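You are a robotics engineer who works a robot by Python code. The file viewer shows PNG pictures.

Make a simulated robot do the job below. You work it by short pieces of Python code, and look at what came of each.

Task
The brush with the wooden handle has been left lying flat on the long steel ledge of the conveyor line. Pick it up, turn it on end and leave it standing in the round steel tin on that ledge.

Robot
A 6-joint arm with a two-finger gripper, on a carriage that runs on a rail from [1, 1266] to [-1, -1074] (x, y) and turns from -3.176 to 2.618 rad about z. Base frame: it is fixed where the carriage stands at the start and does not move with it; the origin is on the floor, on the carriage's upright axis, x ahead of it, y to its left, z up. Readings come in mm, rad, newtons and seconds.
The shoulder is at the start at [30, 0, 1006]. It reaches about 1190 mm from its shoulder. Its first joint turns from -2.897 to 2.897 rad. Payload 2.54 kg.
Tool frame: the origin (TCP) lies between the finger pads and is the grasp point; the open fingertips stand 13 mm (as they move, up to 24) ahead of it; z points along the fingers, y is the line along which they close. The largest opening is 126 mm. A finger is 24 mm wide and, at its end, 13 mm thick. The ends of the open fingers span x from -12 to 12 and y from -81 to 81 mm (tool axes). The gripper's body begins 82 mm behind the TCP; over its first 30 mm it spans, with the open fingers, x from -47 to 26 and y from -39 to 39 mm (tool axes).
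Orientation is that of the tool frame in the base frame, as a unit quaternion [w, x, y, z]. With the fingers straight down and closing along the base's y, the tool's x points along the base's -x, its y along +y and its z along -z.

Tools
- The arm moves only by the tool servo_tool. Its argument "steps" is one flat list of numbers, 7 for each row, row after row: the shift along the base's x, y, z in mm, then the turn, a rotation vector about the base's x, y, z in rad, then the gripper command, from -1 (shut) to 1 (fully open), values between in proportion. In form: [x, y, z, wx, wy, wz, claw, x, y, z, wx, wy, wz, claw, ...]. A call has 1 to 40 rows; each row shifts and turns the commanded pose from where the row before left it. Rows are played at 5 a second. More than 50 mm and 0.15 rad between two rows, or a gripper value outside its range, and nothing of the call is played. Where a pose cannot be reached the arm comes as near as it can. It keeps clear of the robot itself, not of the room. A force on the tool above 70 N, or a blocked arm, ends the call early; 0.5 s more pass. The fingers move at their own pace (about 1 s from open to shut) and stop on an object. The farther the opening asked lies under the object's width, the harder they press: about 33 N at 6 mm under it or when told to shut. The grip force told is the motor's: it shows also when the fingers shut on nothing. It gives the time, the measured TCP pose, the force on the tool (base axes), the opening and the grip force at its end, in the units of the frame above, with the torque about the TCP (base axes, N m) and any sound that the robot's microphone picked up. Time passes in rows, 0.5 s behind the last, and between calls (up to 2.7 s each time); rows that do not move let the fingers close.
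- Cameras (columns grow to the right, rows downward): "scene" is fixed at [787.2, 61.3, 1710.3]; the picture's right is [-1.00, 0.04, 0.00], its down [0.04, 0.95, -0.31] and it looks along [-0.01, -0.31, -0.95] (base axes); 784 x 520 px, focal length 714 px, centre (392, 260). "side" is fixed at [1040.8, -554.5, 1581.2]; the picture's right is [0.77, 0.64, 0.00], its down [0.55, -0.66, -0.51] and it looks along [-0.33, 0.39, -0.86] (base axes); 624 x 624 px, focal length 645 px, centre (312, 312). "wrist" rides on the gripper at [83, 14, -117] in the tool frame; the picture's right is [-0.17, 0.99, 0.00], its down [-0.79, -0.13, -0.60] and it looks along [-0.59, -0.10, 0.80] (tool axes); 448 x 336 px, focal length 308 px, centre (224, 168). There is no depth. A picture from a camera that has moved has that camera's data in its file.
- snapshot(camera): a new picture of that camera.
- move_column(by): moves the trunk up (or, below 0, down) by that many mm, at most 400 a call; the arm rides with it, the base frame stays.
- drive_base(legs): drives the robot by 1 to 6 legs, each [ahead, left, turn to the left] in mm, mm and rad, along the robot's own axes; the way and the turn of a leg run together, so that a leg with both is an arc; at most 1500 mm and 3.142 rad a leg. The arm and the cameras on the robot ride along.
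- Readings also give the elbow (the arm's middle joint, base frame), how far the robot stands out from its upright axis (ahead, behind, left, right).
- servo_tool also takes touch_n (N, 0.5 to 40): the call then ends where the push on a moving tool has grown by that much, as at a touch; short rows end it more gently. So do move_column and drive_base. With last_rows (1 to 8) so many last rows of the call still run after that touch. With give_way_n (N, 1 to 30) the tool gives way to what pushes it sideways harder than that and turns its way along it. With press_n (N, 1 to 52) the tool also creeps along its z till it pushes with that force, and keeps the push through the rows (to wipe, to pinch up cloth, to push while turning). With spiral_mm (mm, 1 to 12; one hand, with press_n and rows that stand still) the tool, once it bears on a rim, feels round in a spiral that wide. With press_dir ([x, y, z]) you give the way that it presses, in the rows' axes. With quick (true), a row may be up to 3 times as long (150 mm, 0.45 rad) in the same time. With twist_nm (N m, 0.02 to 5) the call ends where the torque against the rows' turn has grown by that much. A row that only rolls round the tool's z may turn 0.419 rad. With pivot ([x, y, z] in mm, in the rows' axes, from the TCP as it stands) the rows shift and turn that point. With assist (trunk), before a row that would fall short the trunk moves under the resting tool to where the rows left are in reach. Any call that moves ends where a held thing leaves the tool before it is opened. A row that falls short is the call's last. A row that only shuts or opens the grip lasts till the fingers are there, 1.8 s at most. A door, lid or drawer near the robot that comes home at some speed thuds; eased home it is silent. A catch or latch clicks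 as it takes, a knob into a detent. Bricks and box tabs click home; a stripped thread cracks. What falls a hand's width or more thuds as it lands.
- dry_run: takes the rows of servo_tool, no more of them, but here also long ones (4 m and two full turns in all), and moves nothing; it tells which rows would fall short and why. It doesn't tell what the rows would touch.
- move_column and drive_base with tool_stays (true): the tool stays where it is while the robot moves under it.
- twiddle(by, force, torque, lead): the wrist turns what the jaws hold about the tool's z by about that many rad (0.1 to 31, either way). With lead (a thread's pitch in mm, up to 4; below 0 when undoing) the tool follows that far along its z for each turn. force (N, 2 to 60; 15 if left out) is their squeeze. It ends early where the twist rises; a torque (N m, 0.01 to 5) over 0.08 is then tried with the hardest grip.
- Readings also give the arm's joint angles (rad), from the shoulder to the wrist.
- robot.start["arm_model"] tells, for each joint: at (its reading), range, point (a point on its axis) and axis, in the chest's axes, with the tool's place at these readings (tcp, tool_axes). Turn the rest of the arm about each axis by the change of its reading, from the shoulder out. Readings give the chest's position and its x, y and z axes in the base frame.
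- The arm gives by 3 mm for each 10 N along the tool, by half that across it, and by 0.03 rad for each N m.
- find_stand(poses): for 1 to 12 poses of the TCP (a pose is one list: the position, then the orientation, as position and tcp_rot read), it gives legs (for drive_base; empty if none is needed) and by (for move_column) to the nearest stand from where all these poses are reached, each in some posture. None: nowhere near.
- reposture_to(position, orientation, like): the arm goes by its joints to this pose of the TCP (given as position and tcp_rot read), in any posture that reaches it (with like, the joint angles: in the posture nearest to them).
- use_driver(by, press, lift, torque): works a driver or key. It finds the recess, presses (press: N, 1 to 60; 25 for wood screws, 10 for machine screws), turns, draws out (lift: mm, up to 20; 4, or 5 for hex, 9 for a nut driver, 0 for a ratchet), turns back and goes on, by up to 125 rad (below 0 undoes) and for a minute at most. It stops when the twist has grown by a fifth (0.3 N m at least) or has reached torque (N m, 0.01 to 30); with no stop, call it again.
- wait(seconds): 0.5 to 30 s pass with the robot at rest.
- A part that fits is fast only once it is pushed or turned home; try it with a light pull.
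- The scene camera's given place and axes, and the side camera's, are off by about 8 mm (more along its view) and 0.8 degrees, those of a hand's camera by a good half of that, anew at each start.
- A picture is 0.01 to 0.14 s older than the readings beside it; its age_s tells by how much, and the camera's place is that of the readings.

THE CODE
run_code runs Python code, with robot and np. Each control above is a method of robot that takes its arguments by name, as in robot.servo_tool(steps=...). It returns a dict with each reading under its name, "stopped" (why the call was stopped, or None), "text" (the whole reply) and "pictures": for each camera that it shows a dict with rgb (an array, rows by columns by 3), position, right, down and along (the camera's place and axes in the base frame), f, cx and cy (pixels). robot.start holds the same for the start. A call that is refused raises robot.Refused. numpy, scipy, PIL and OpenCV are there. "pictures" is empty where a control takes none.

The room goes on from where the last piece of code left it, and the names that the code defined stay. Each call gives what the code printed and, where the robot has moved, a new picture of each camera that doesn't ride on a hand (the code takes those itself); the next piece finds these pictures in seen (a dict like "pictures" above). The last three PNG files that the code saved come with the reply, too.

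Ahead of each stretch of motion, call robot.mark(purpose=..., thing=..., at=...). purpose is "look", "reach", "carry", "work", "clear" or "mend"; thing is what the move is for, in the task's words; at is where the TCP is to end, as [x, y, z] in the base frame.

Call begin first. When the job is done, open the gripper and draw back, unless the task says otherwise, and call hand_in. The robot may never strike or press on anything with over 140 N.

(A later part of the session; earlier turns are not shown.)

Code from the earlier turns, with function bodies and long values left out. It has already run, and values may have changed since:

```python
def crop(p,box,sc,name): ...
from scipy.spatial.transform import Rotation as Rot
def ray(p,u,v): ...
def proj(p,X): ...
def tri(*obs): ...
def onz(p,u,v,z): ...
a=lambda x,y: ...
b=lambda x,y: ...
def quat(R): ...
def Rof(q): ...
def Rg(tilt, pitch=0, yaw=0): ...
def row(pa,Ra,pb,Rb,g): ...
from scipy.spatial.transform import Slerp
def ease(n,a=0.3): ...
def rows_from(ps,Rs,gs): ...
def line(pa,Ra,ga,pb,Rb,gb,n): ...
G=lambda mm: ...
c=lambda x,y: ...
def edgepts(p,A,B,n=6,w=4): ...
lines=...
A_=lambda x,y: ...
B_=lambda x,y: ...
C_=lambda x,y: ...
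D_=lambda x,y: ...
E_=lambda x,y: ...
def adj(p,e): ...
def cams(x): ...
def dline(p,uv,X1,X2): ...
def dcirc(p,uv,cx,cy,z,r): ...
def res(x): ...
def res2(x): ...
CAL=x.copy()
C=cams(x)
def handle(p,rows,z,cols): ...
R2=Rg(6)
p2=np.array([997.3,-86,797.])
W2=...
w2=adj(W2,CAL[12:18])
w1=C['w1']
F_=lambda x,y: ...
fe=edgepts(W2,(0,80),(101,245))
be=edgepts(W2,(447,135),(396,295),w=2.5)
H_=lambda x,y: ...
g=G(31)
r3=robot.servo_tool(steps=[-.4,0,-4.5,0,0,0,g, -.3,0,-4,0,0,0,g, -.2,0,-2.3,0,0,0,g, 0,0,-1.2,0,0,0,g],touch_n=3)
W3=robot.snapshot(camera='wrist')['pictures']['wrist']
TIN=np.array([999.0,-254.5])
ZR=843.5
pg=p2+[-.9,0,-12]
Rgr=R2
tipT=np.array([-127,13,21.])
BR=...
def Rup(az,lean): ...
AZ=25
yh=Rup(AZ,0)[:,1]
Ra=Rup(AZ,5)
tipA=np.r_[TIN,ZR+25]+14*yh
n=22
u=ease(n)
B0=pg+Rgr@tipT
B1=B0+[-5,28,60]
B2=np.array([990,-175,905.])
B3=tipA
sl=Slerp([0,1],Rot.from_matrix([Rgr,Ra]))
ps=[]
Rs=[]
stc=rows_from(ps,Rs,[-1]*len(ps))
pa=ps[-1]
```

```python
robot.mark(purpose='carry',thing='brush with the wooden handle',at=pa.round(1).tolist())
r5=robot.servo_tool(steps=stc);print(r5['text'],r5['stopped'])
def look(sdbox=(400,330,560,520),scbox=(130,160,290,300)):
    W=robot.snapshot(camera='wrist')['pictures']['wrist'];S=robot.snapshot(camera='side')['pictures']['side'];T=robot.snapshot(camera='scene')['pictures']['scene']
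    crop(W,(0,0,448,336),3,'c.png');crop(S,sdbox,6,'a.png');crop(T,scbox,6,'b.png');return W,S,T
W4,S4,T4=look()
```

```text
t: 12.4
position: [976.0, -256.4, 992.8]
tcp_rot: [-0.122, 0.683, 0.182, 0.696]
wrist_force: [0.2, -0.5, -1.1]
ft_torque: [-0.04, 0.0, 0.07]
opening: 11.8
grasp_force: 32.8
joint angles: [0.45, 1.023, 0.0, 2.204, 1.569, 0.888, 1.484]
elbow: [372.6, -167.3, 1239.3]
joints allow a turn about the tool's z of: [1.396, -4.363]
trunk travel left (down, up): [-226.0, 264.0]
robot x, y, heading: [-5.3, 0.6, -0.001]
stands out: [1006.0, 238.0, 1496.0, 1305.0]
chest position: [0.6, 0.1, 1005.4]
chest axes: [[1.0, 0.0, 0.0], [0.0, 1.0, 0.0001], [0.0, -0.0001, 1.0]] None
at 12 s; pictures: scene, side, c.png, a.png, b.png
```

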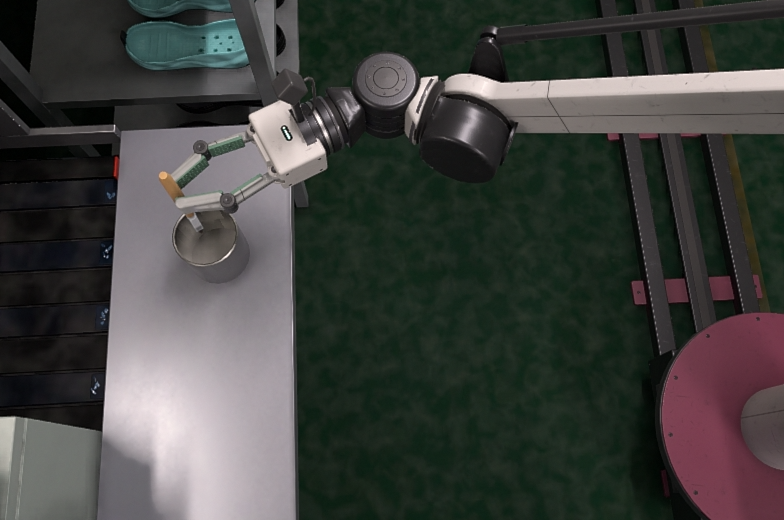

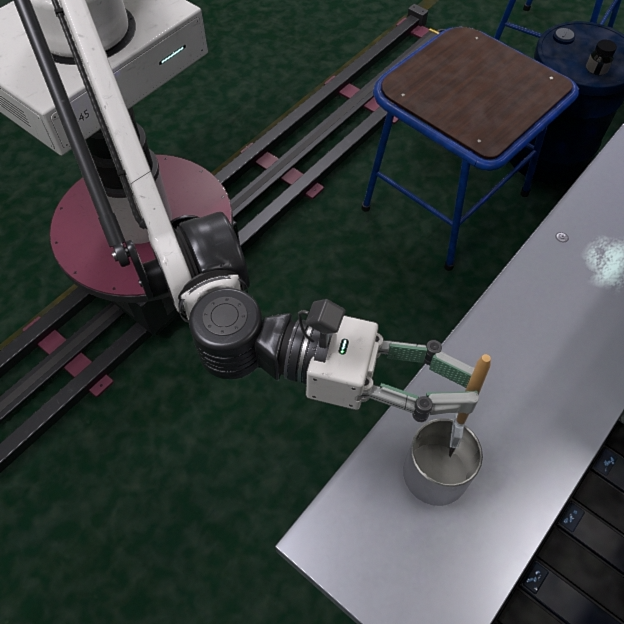

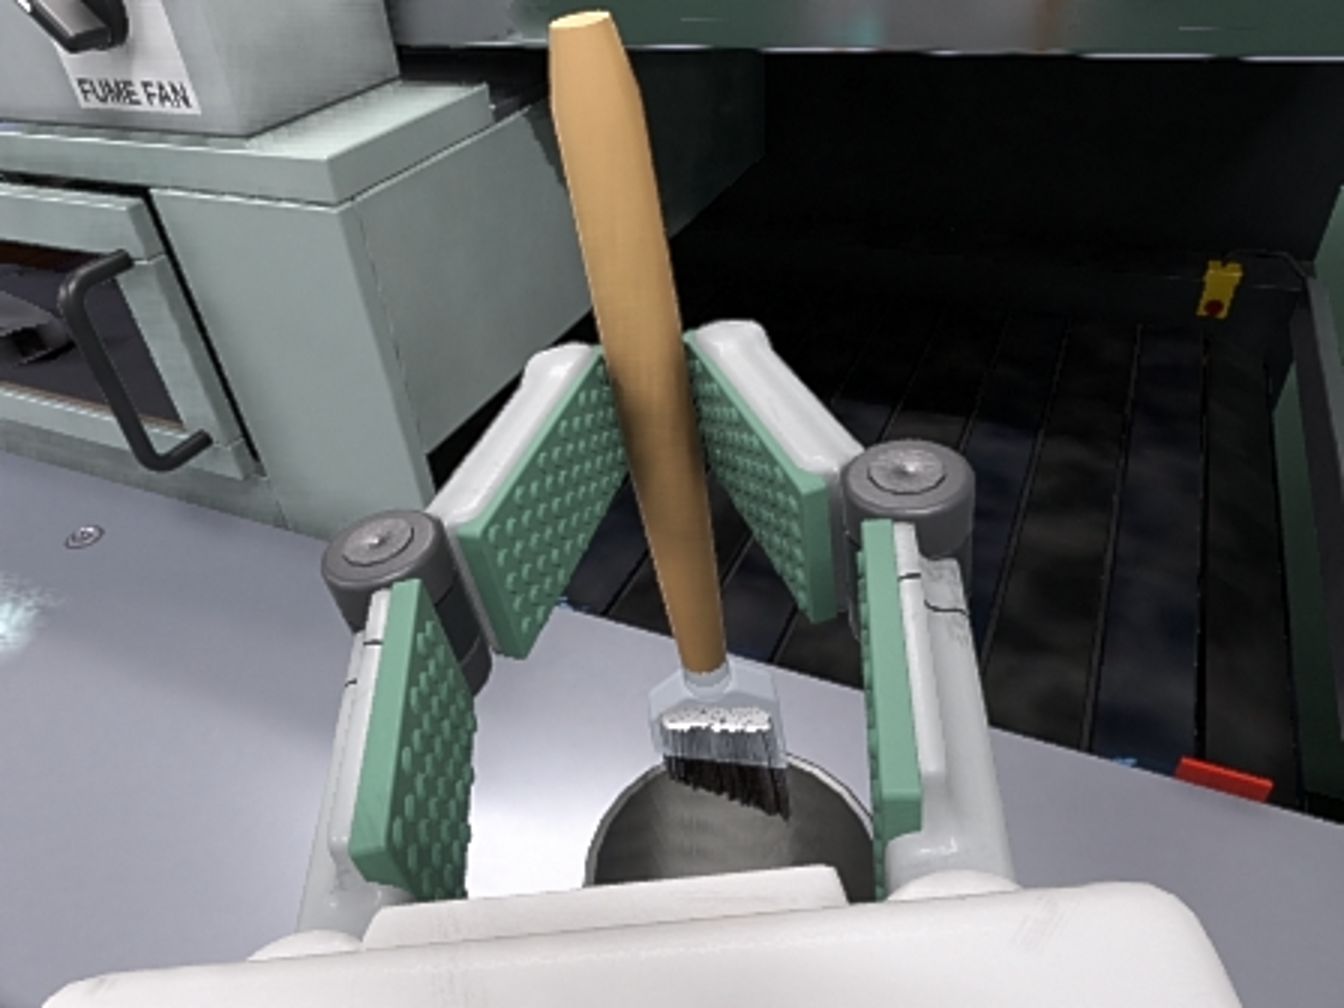

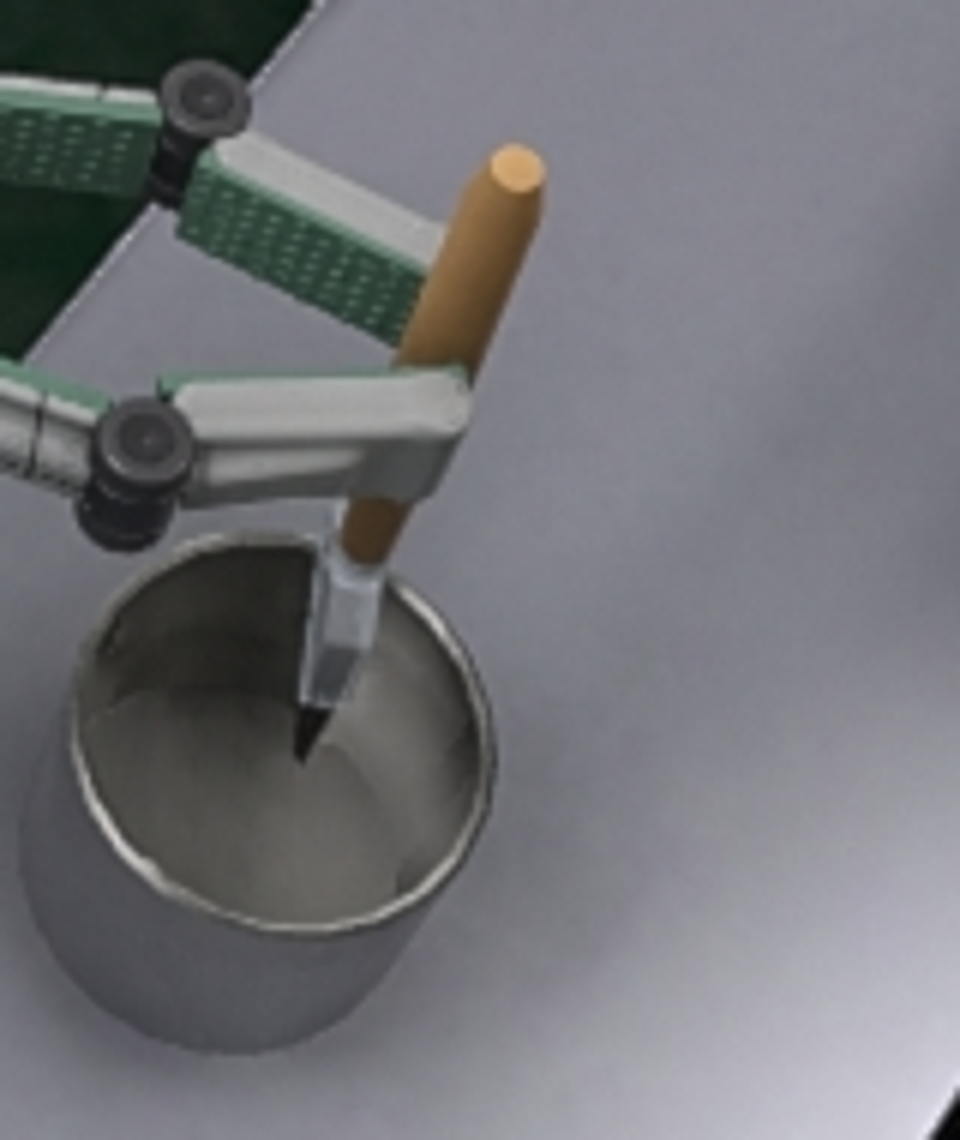

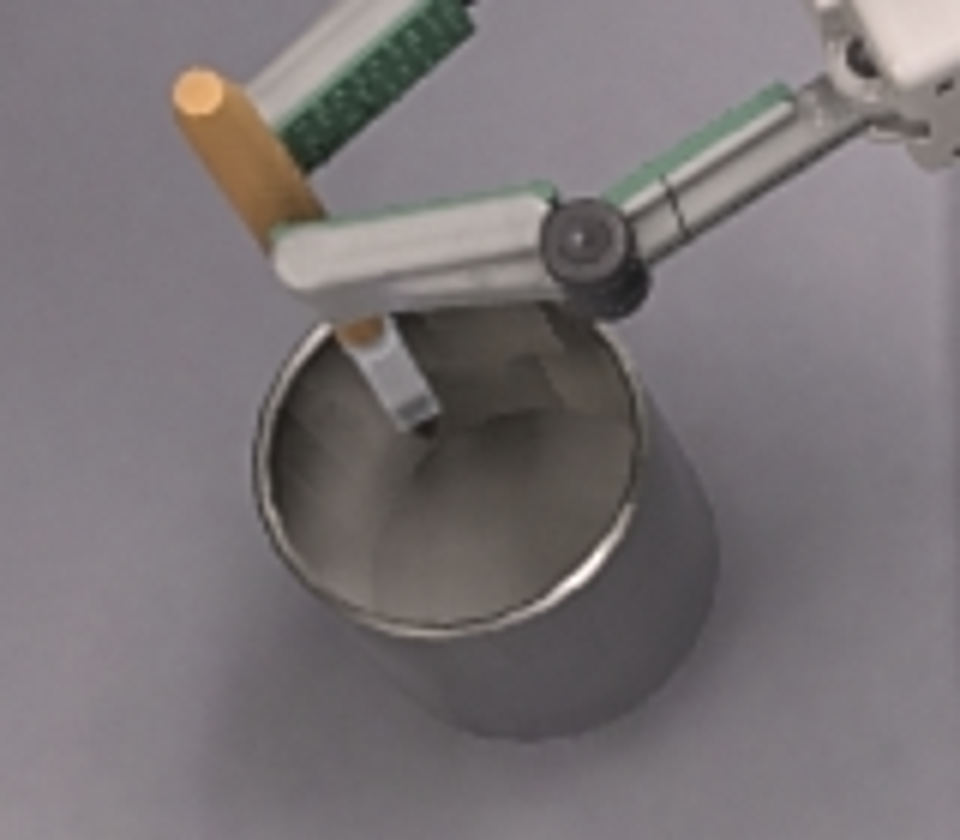

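```python
w4=adj(W4,CAL[12:18]);S_=lambda x,y:(400+x/6,330+y/6);T_=lambda x,y:(130+x/6,160+y/6)
tp=tri((w4,789/3,819/3),(C['sd'],*S_(302,765)));en=tri((w4,580/3,20/3),(C['sd'],*S_(516,168)),(C['sc'],*T_(198,93)))
print(tp,tipA,Ra.T@(tp[0]-pa));print(en,Ra.T@(en[0]-pa));print(W4['position'],Ra.T@(W4['position']-pa))
for q in [(585,875),(600,825),(650,770),(800,755),(865,805)]: print(round(np.linalg.norm(onz(w4,q[0]/3,q[1]/3,ZR)[:2]-TIN),1),end=' ')
print()
# inner floor edge
for zf in (759,761,763,765,768):
    print(zf,[round(np.linalg.norm(onz(C['sd'],*B_(*q),zf)[:2]-TIN),1) for q in [(230,657),(400,720),(445,790),(457,850)]],[round(np.linalg.norm(onz(C['sc'],*A_(*q),zf)[:2]-TIN),1) for q in [(210,330),(250,228),(340,190)]])
for lean in (15,16,17,18):
    R=Rup(AZ,lean);p=np.r_[TIN,762]+7*yh-R@tipT;X=p+BR@R.T
    h=X[6::2];print(lean,p.round(1),'head r',np.linalg.norm(X[:6,:2]-TIN,axis=1).round(1),'handle r at rim',np.interp(ZR,h[:,2],np.linalg.norm(h[:,:2]-TIN,axis=1)).round(1))
```

```text
(array([1007.6, -267.4,  868.1]), [1.0, 1.0]) [1004.917 -267.188  868.5  ] [-127.514   14.286   23.342]
(array([ 989.3, -243.1, 1055. ]), [1.2, 0.8, 1.3]) [61.268  0.931 17.027]
[ 874.5 -310.6 1077.8] [  82.878   15.53  -115.544]
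41.6 43.3 45.5 47.2 45.0 
759 [np.float64(38.6), np.float64(38.5), np.float64(39.1), np.float64(39.5)] [np.float64(39.0), np.float64(41.8), np.float64(40.5)]
761 [np.float64(37.9), np.float64(37.8), np.float64(38.5), np.float64(39.1)] [np.float64(38.4), np.float64(40.9), np.float64(39.7)]
763 [np.float64(37.3), np.float64(37.0), np.float64(37.9), np.float64(38.7)] [np.float64(37.9), np.float64(40.0), np.float64(38.9)]
765 [np.float64(36.6), np.float64(36.2), np.float64(37.3), np.float64(38.3)] [np.float64(37.4), np.float64(39.1), np.float64(38.2)]
768 [np.float64(35.7), np.float64(35.0), np.float64(36.4), np.float64(37.7)] [np.float64(36.6), np.float64(37.8), np.float64(37.0)]
15 [ 963.7 -228.5  881.3] head r [ 7.  24.3 29.6 33.5  4.5  1.9] handle r at rim 35.0
16 [ 962.9 -226.7  880.5] head r [ 7.  24.6 30.1 34.2  5.4  1.5] handle r at rim 36.7
17 [ 962.  -224.8  879.6] head r [ 7.  24.9 30.6 35.   6.3  1. ] handle r at rim 38.3
18 [ 961.1 -222.9  878.8] head r [ 7.  25.1 31.1 35.7  7.2  0.6] handle r at rim 40.0
at 12 s; pictures: none, as the robot has not moved
```

```python
tipT=np.array([-127.3,13.5,22.])
Rb=Rup(AZ,16.5);pb=np.r_[TIN,768]+9*yh-Rb@tipT
u=ease(12);sl=Slerp([0,1],Rot.from_matrix([Ra,Rb]))
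for k in u:
    X=pa+(pb-pa)*k+BR@sl(min(k,1)).as_matrix().T;m=X[:,2]<ZR+3
    if m.any(): print(round(k,2),np.linalg.norm(X[m,:2]-TIN,axis=1).max().round(1),end=' | ')
st=line(pa,Ra,-1,pb,Rb,-1,12)
d=robot.dry_run(steps=st+[0,0,-12,0,0,0,-1]);print(d['text'])
if 'every row' in d['text']:
    robot.mark(purpose='carry',thing='brush with the wooden handle',at=(pb-[0,0,7]).round(1).tolist())
    r6=robot.servo_tool(steps=st);print(r6['text'],r6['stopped'],pb)
    W5,S5,T5=look(scbox=(130,180,290,320))
```

```text
0.29 12.5 | 0.39 12.0 | 0.5 18.6 | 0.61 24.3 | 0.71 28.9 | 0.82 30.5 | 0.91 31.9 | 0.98 32.9 | 1.0 33.2 | rows 12 max step 11.9 0.021
every row is in reach
t: 15.3
position: [962.3, -229.1, 887.2]
tcp_rot: [-0.055, 0.663, 0.249, 0.704]
wrist_force: [-0.2, 0.1, -0.5]
ft_torque: [0.03, 0.02, 0.0]
opening: 11.8
grasp_force: 32.5
joint angles: [0.429, 1.148, 0.0, 2.389, 1.567, 0.866, 1.29]
elbow: [401.0, -169.7, 1186.4]
joints allow a turn about the tool's z of: [1.571, -4.189]
trunk travel left (down, up): [-226.0, 264.0]
robot x, y, heading: [-5.3, 0.6, -0.001]
stands out: [992.0, 238.0, 1496.0, 1305.0]
chest position: [0.6, 0.2, 1005.4]
chest axes: [[1.0, 0.0, 0.0], [0.0, 1.0, 0.0], [0.0, 0.0, 1.0]] None [ 962.115 -227.455  886.224]
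at 15 s; pictures: scene, side, c.png, a.png, b.png
```

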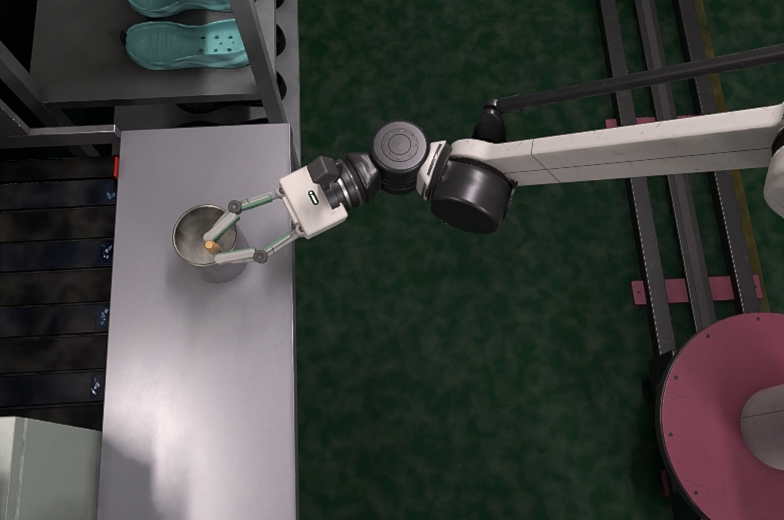

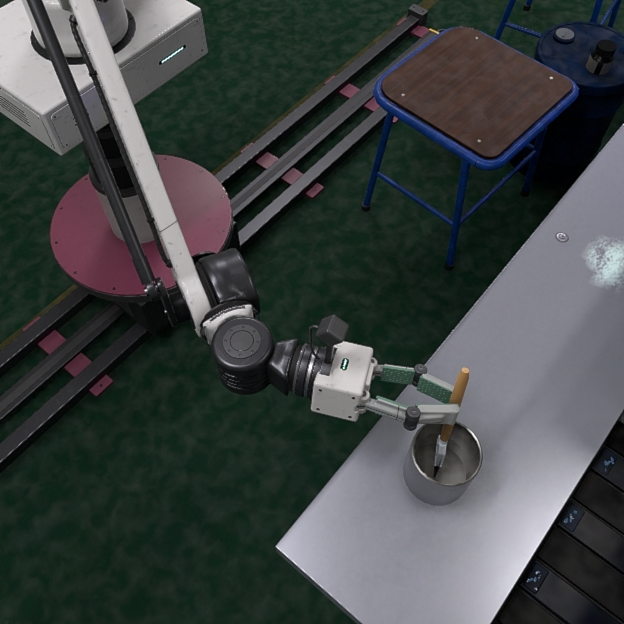

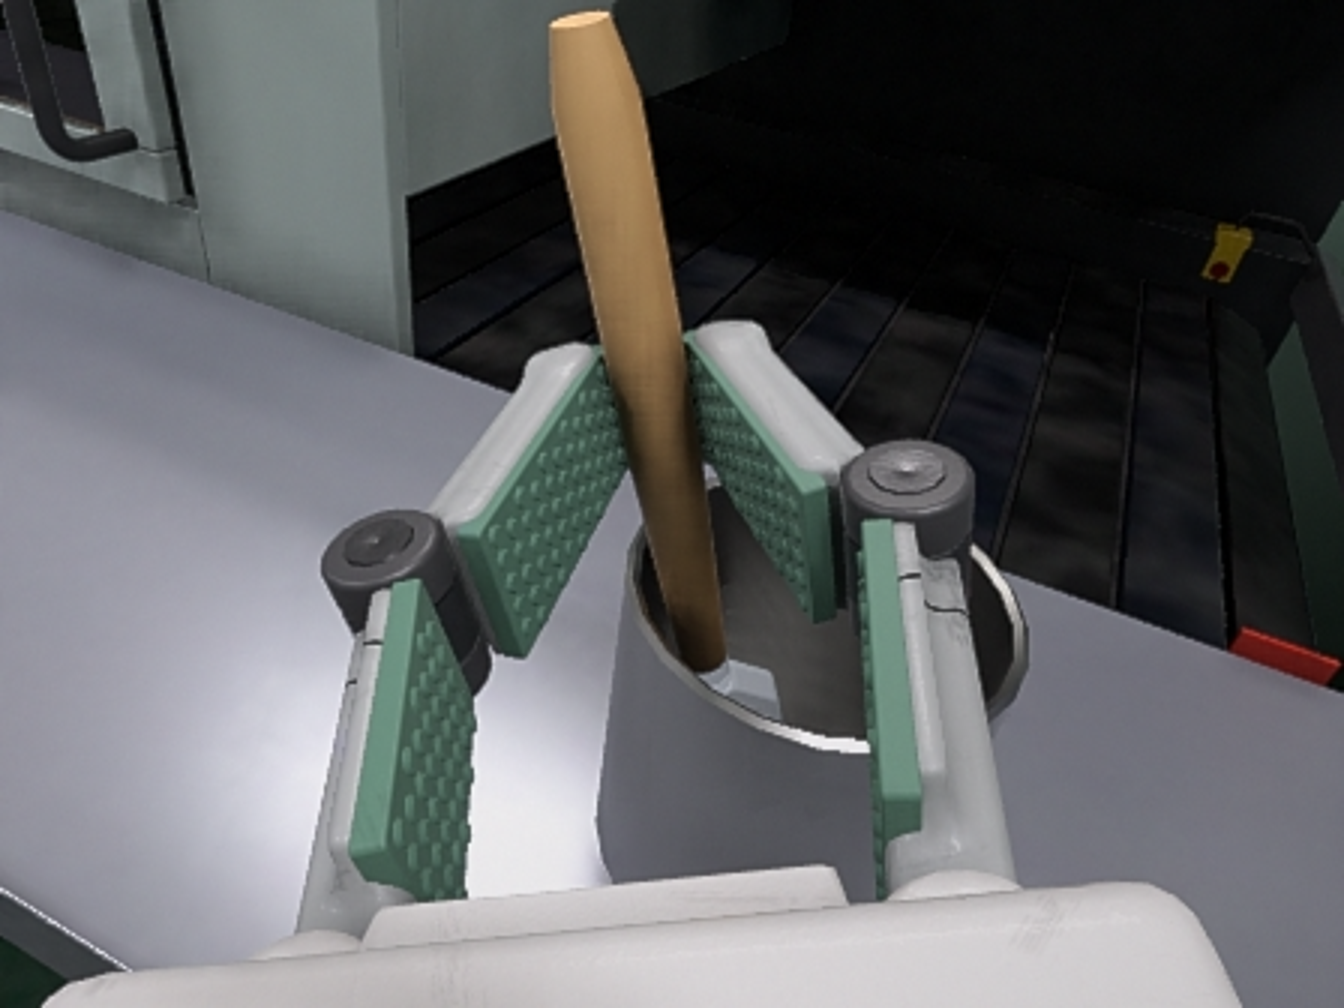

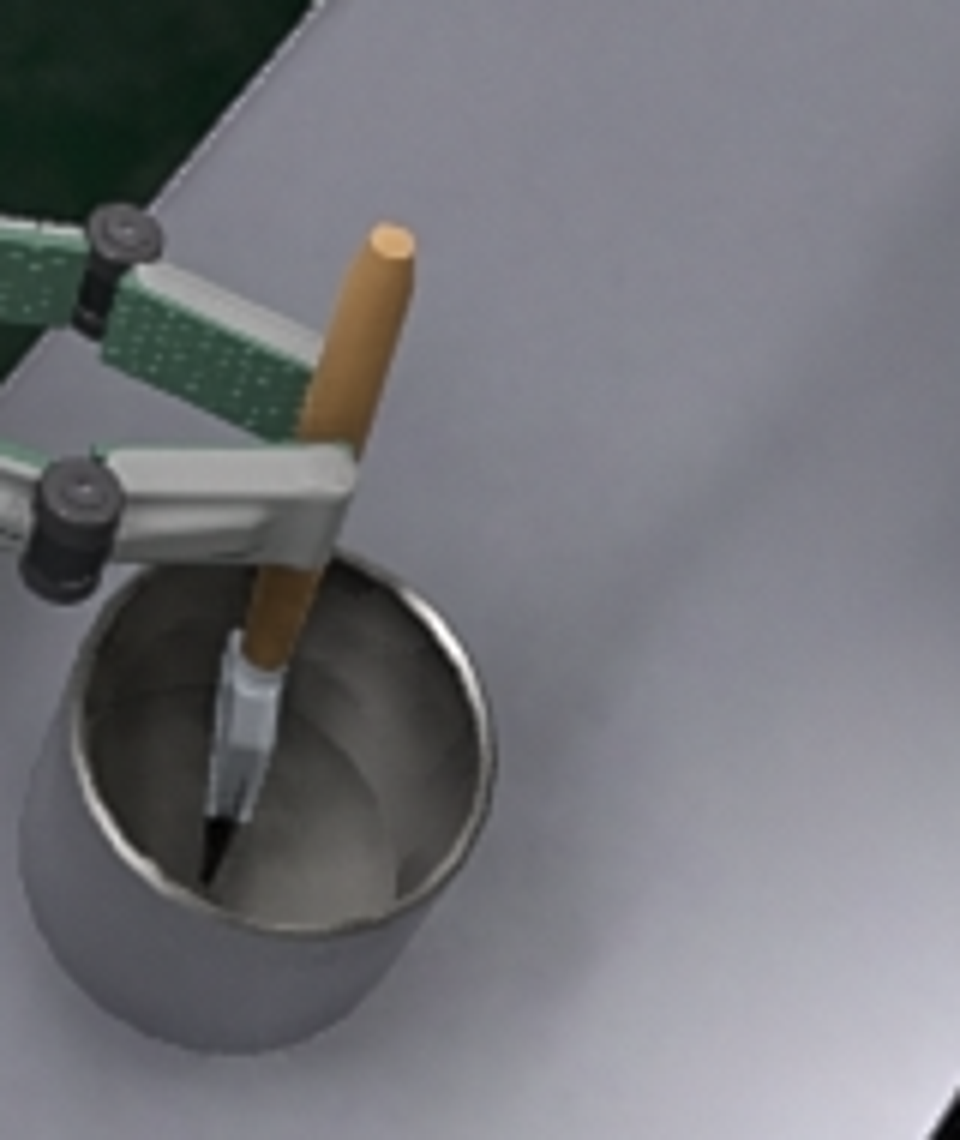

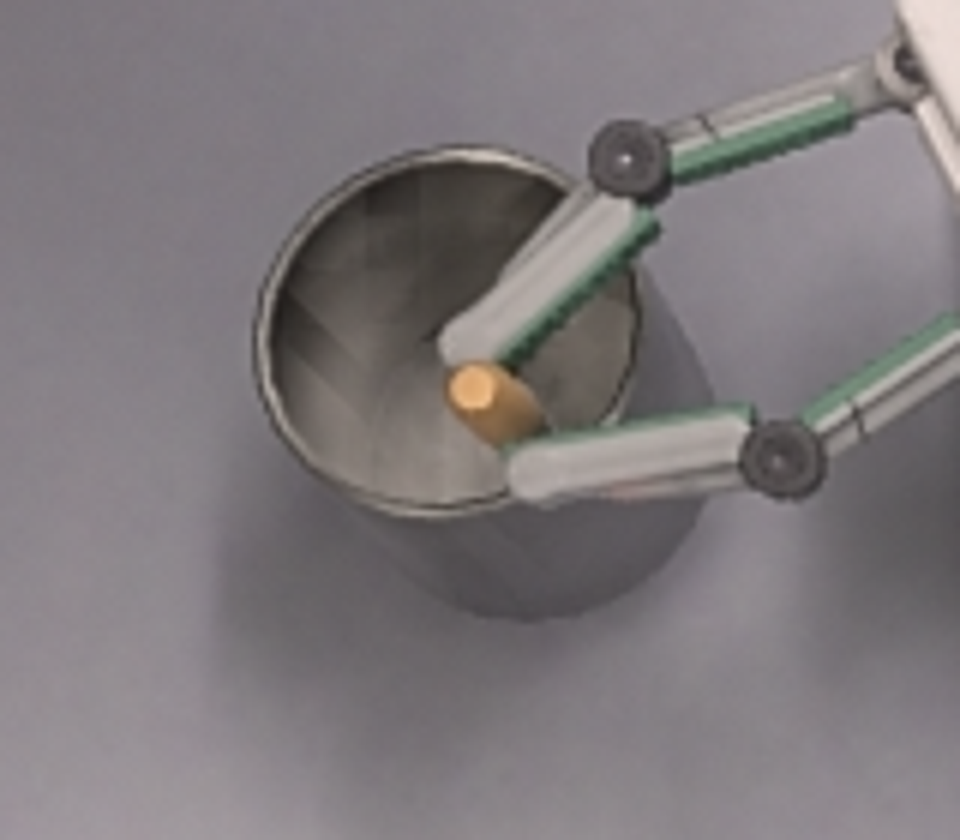

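```python
robot.mark(purpose='carry',thing='brush with the wooden handle',at=(pb-[0,0,7]).round(1).tolist())
st=[]
for dz in (1.5,1.5,1.5,1.2,1,1,1,1,1): st+=[float(-.12*yh[0]),float(-.12*yh[1]),-dz,0,0,0,-1]
r7=robot.servo_tool(steps=st,touch_n=2);print(r7['text'],r7['stopped'])
W6,S6,T6=look(scbox=(130,180,290,320))
```

```text
t: 16.6
position: [961.5, -227.9, 885.3]
tcp_rot: [-0.056, 0.662, 0.25, 0.704]
wrist_force: [-0.7, 1.0, 0.7]
ft_torque: [0.02, -0.06, 0.03]
opening: 11.8
grasp_force: 33.2
joint angles: [0.429, 1.154, 0.0, 2.393, 1.569, 0.867, 1.29]
elbow: [401.6, -173.6, 1187.2]
joints allow a turn about the tool's z of: [1.571, -4.189]
trunk travel left (down, up): [-226.0, 264.0]
robot x, y, heading: [-5.3, 0.6, -0.001]
stands out: [992.0, 238.0, 1496.0, 1304.0]
chest position: [0.6, 0.2, 1005.3]
chest axes: [[1.0, 0.0, 0.0], [0.0, 1.0, 0.0], [0.0, 0.0, 1.0]]
stopped in row 4: the force on the tool changed by as much as was asked; the commanded pose now lies on the row's line, as far along as the tool got stopped in row 4: the force on the tool changed by as much as was asked; the commanded pose now lies on the row's line, as far along as the tool got
at 17 s; pictures: scene, side, c.png, a.png, b.png
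```

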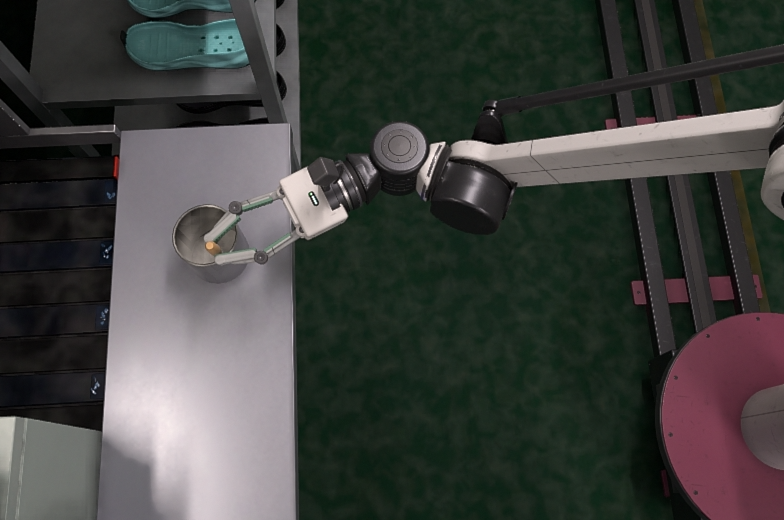

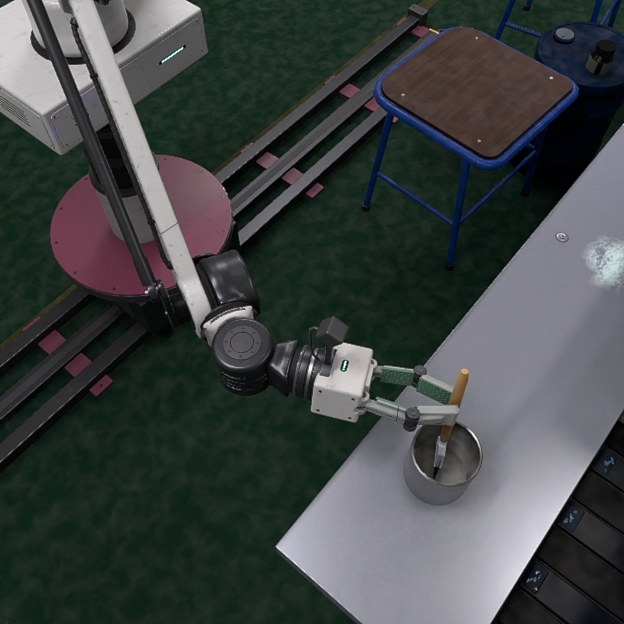

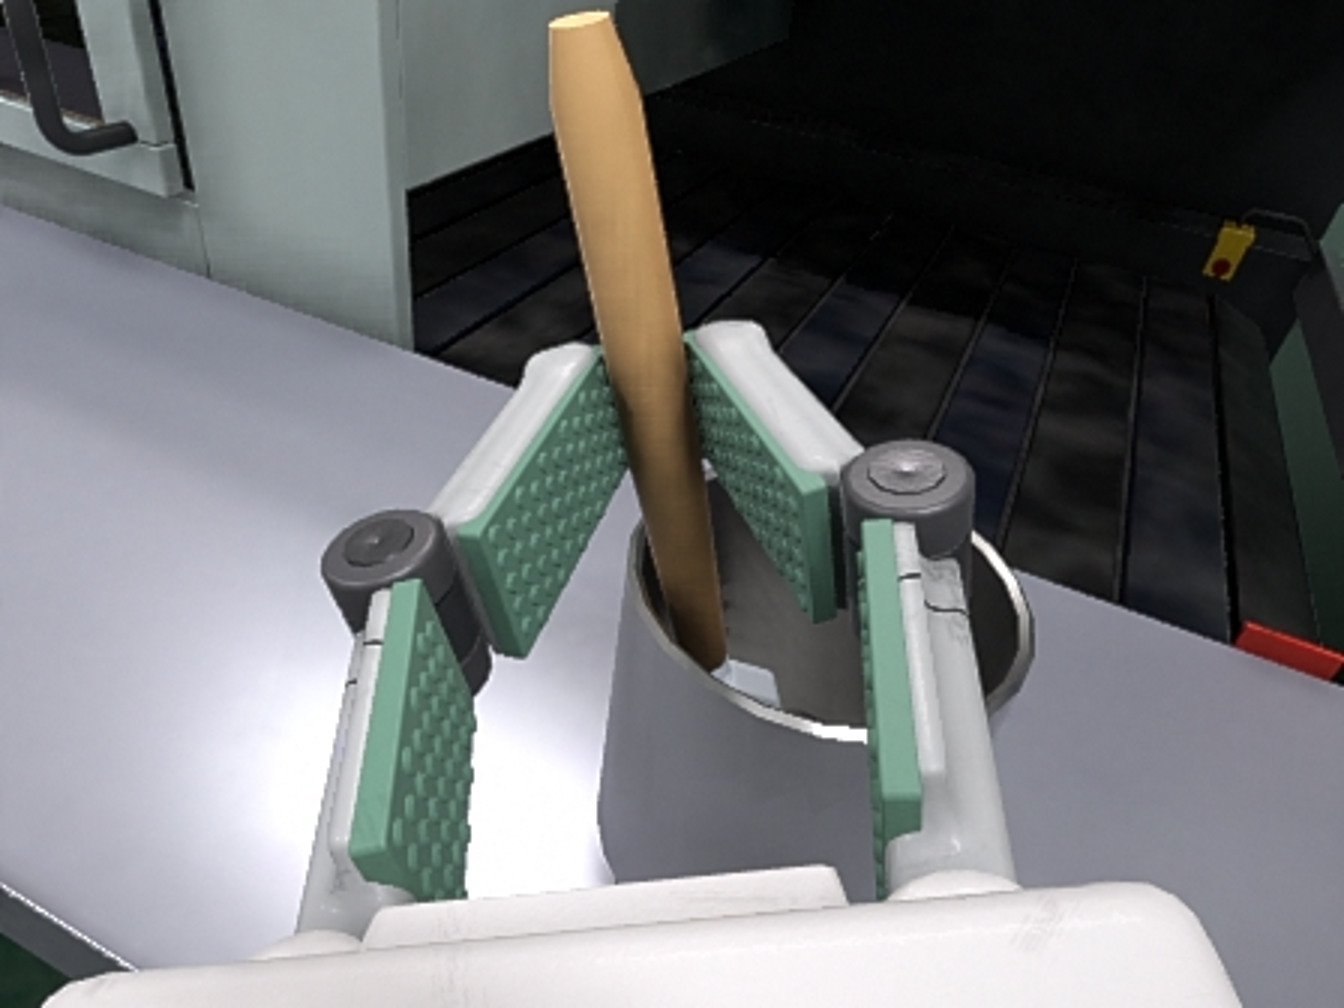

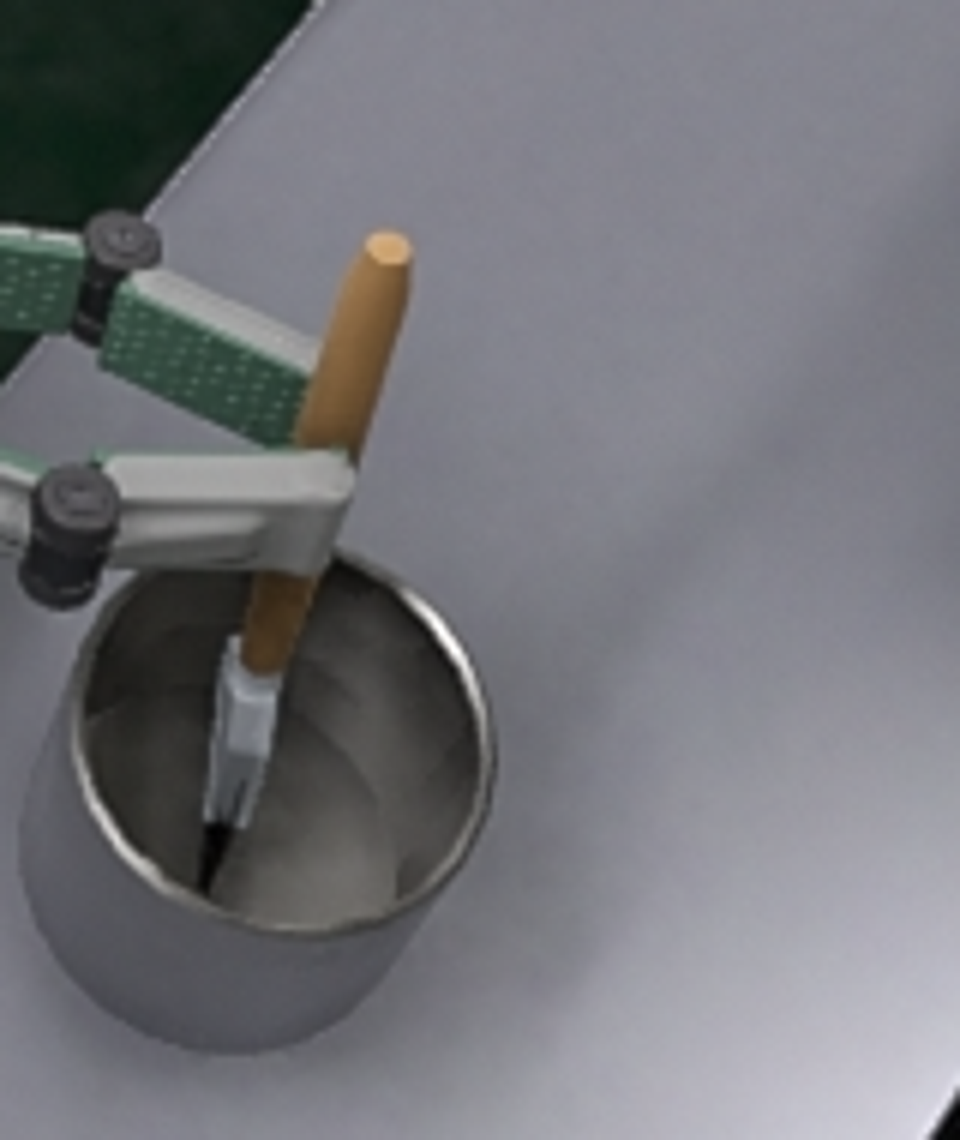

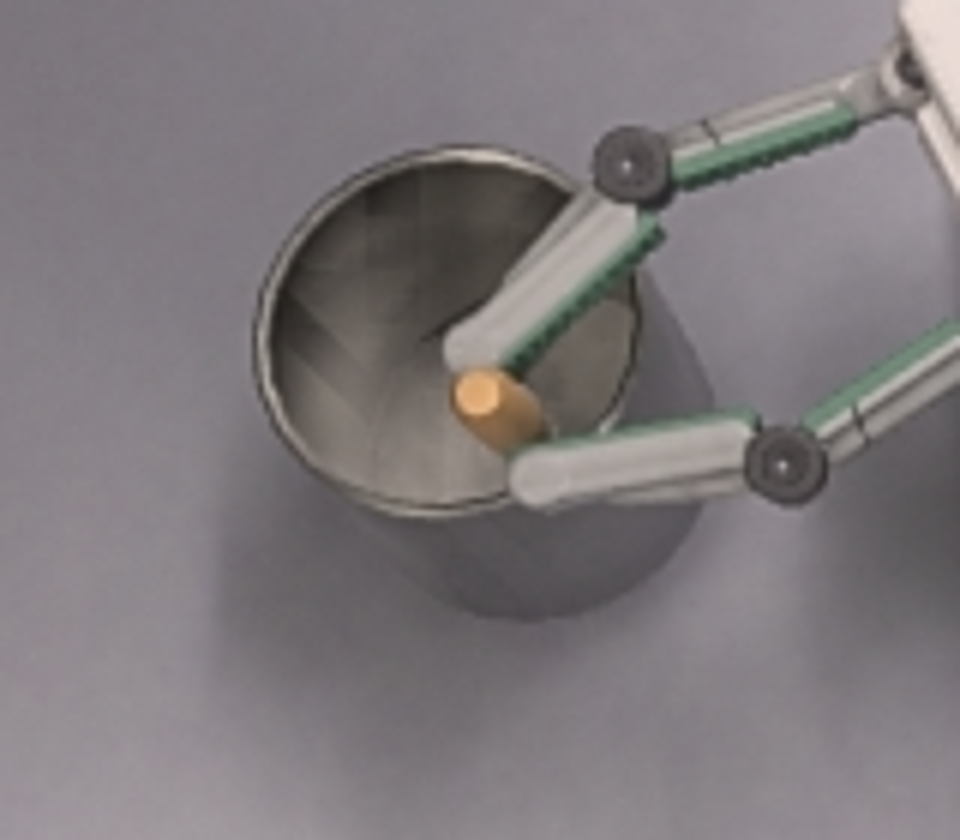

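```python
r8=robot.wait(seconds=0.6);print(r8['text'])
print(W5['position'],W6['position'])
```

```text
t: 17.2
position: [963.5, -228.4, 883.8]
tcp_rot: [-0.055, 0.663, 0.249, 0.704]
wrist_force: [0.8, 0.0, -0.7]
mean force: [-0.13, 0.09, 0.28]
ft_torque: [-0.05, -0.02, 0.02]
opening: 11.8
grasp_force: 32.8
joint angles: [0.428, 1.154, 0.0, 2.391, 1.567, 0.866, 1.292]
elbow: [401.6, -173.6, 1187.2]
trunk travel left (down, up): [-226.0, 264.0]
robot x, y, heading: [-5.3, 0.6, -0.001]
stands out: [993.0, 238.0, 1496.0, 1304.0]
chest position: [0.6, 0.2, 1005.4]
chest axes: [[1.0, 0.0, 0.0], [0.0, 1.0, 0.0], [0.0, 0.0, 1.0]]
[ 851.2 -268.4  971.1] [ 851.3 -268.5  966.9]
at 17 s; pictures: scene, side
```

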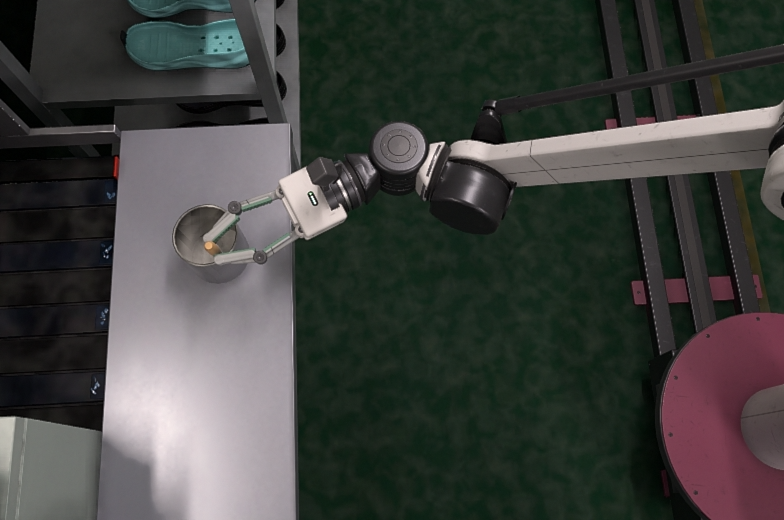

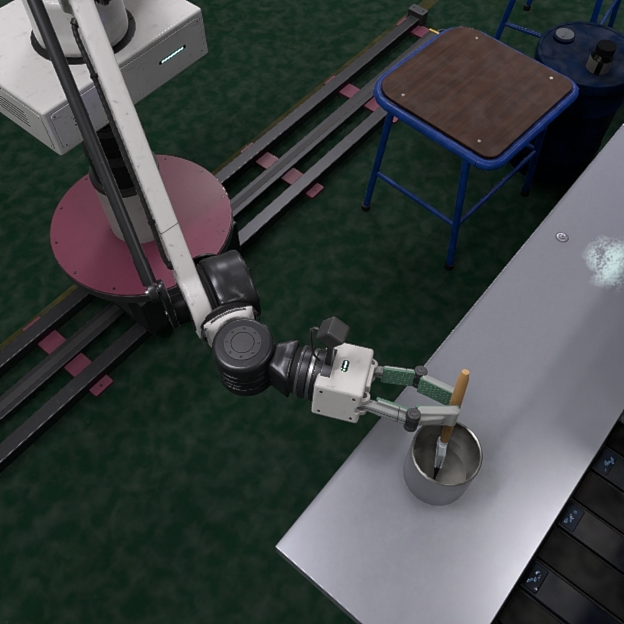

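```python
pc=np.array([962.5,-228,883.8])
pend=pc-130*Rb[:,2]+[0,0,70]
robot.mark(purpose='clear',thing='brush with the wooden handle',at=pend.round(1).tolist())
st=[]
for o in (15,21,32,48,62): st+=[0,0,0,0,0,0,G(o)]
r9=robot.servo_tool(steps=st);print(r9['text'],r9['stopped'])
W7,S7,T7=look(scbox=(130,180,290,320))
```

```text
t: 19.2
position: [963.3, -228.3, 883.9]
tcp_rot: [-0.054, 0.662, 0.249, 0.705]
wrist_force: [0.0, 0.1, -0.6]
mean force: [0.05, 0.07, -0.1]
ft_torque: [0.02, -0.02, 0.0]
opening: 60.7
grasp_force: 0.0
joint angles: [0.428, 1.155, 0.0, 2.391, 1.571, 0.866, 1.288]
elbow: [400.0, -169.5, 1183.9]
joints allow a turn about the tool's z of: [1.571, -4.189]
trunk travel left (down, up): [-226.0, 264.0]
robot x, y, heading: [-5.3, 0.6, -0.001]
stands out: [1003.0, 238.0, 1496.0, 1305.0]
chest position: [0.6, 0.2, 1005.4]
chest axes: [[1.0, 0.0, 0.0], [0.0, 1.0, 0.0], [0.0, 0.0, 1.0]] None
at 19 s; pictures: scene, side, c.png, a.png, b.png
```

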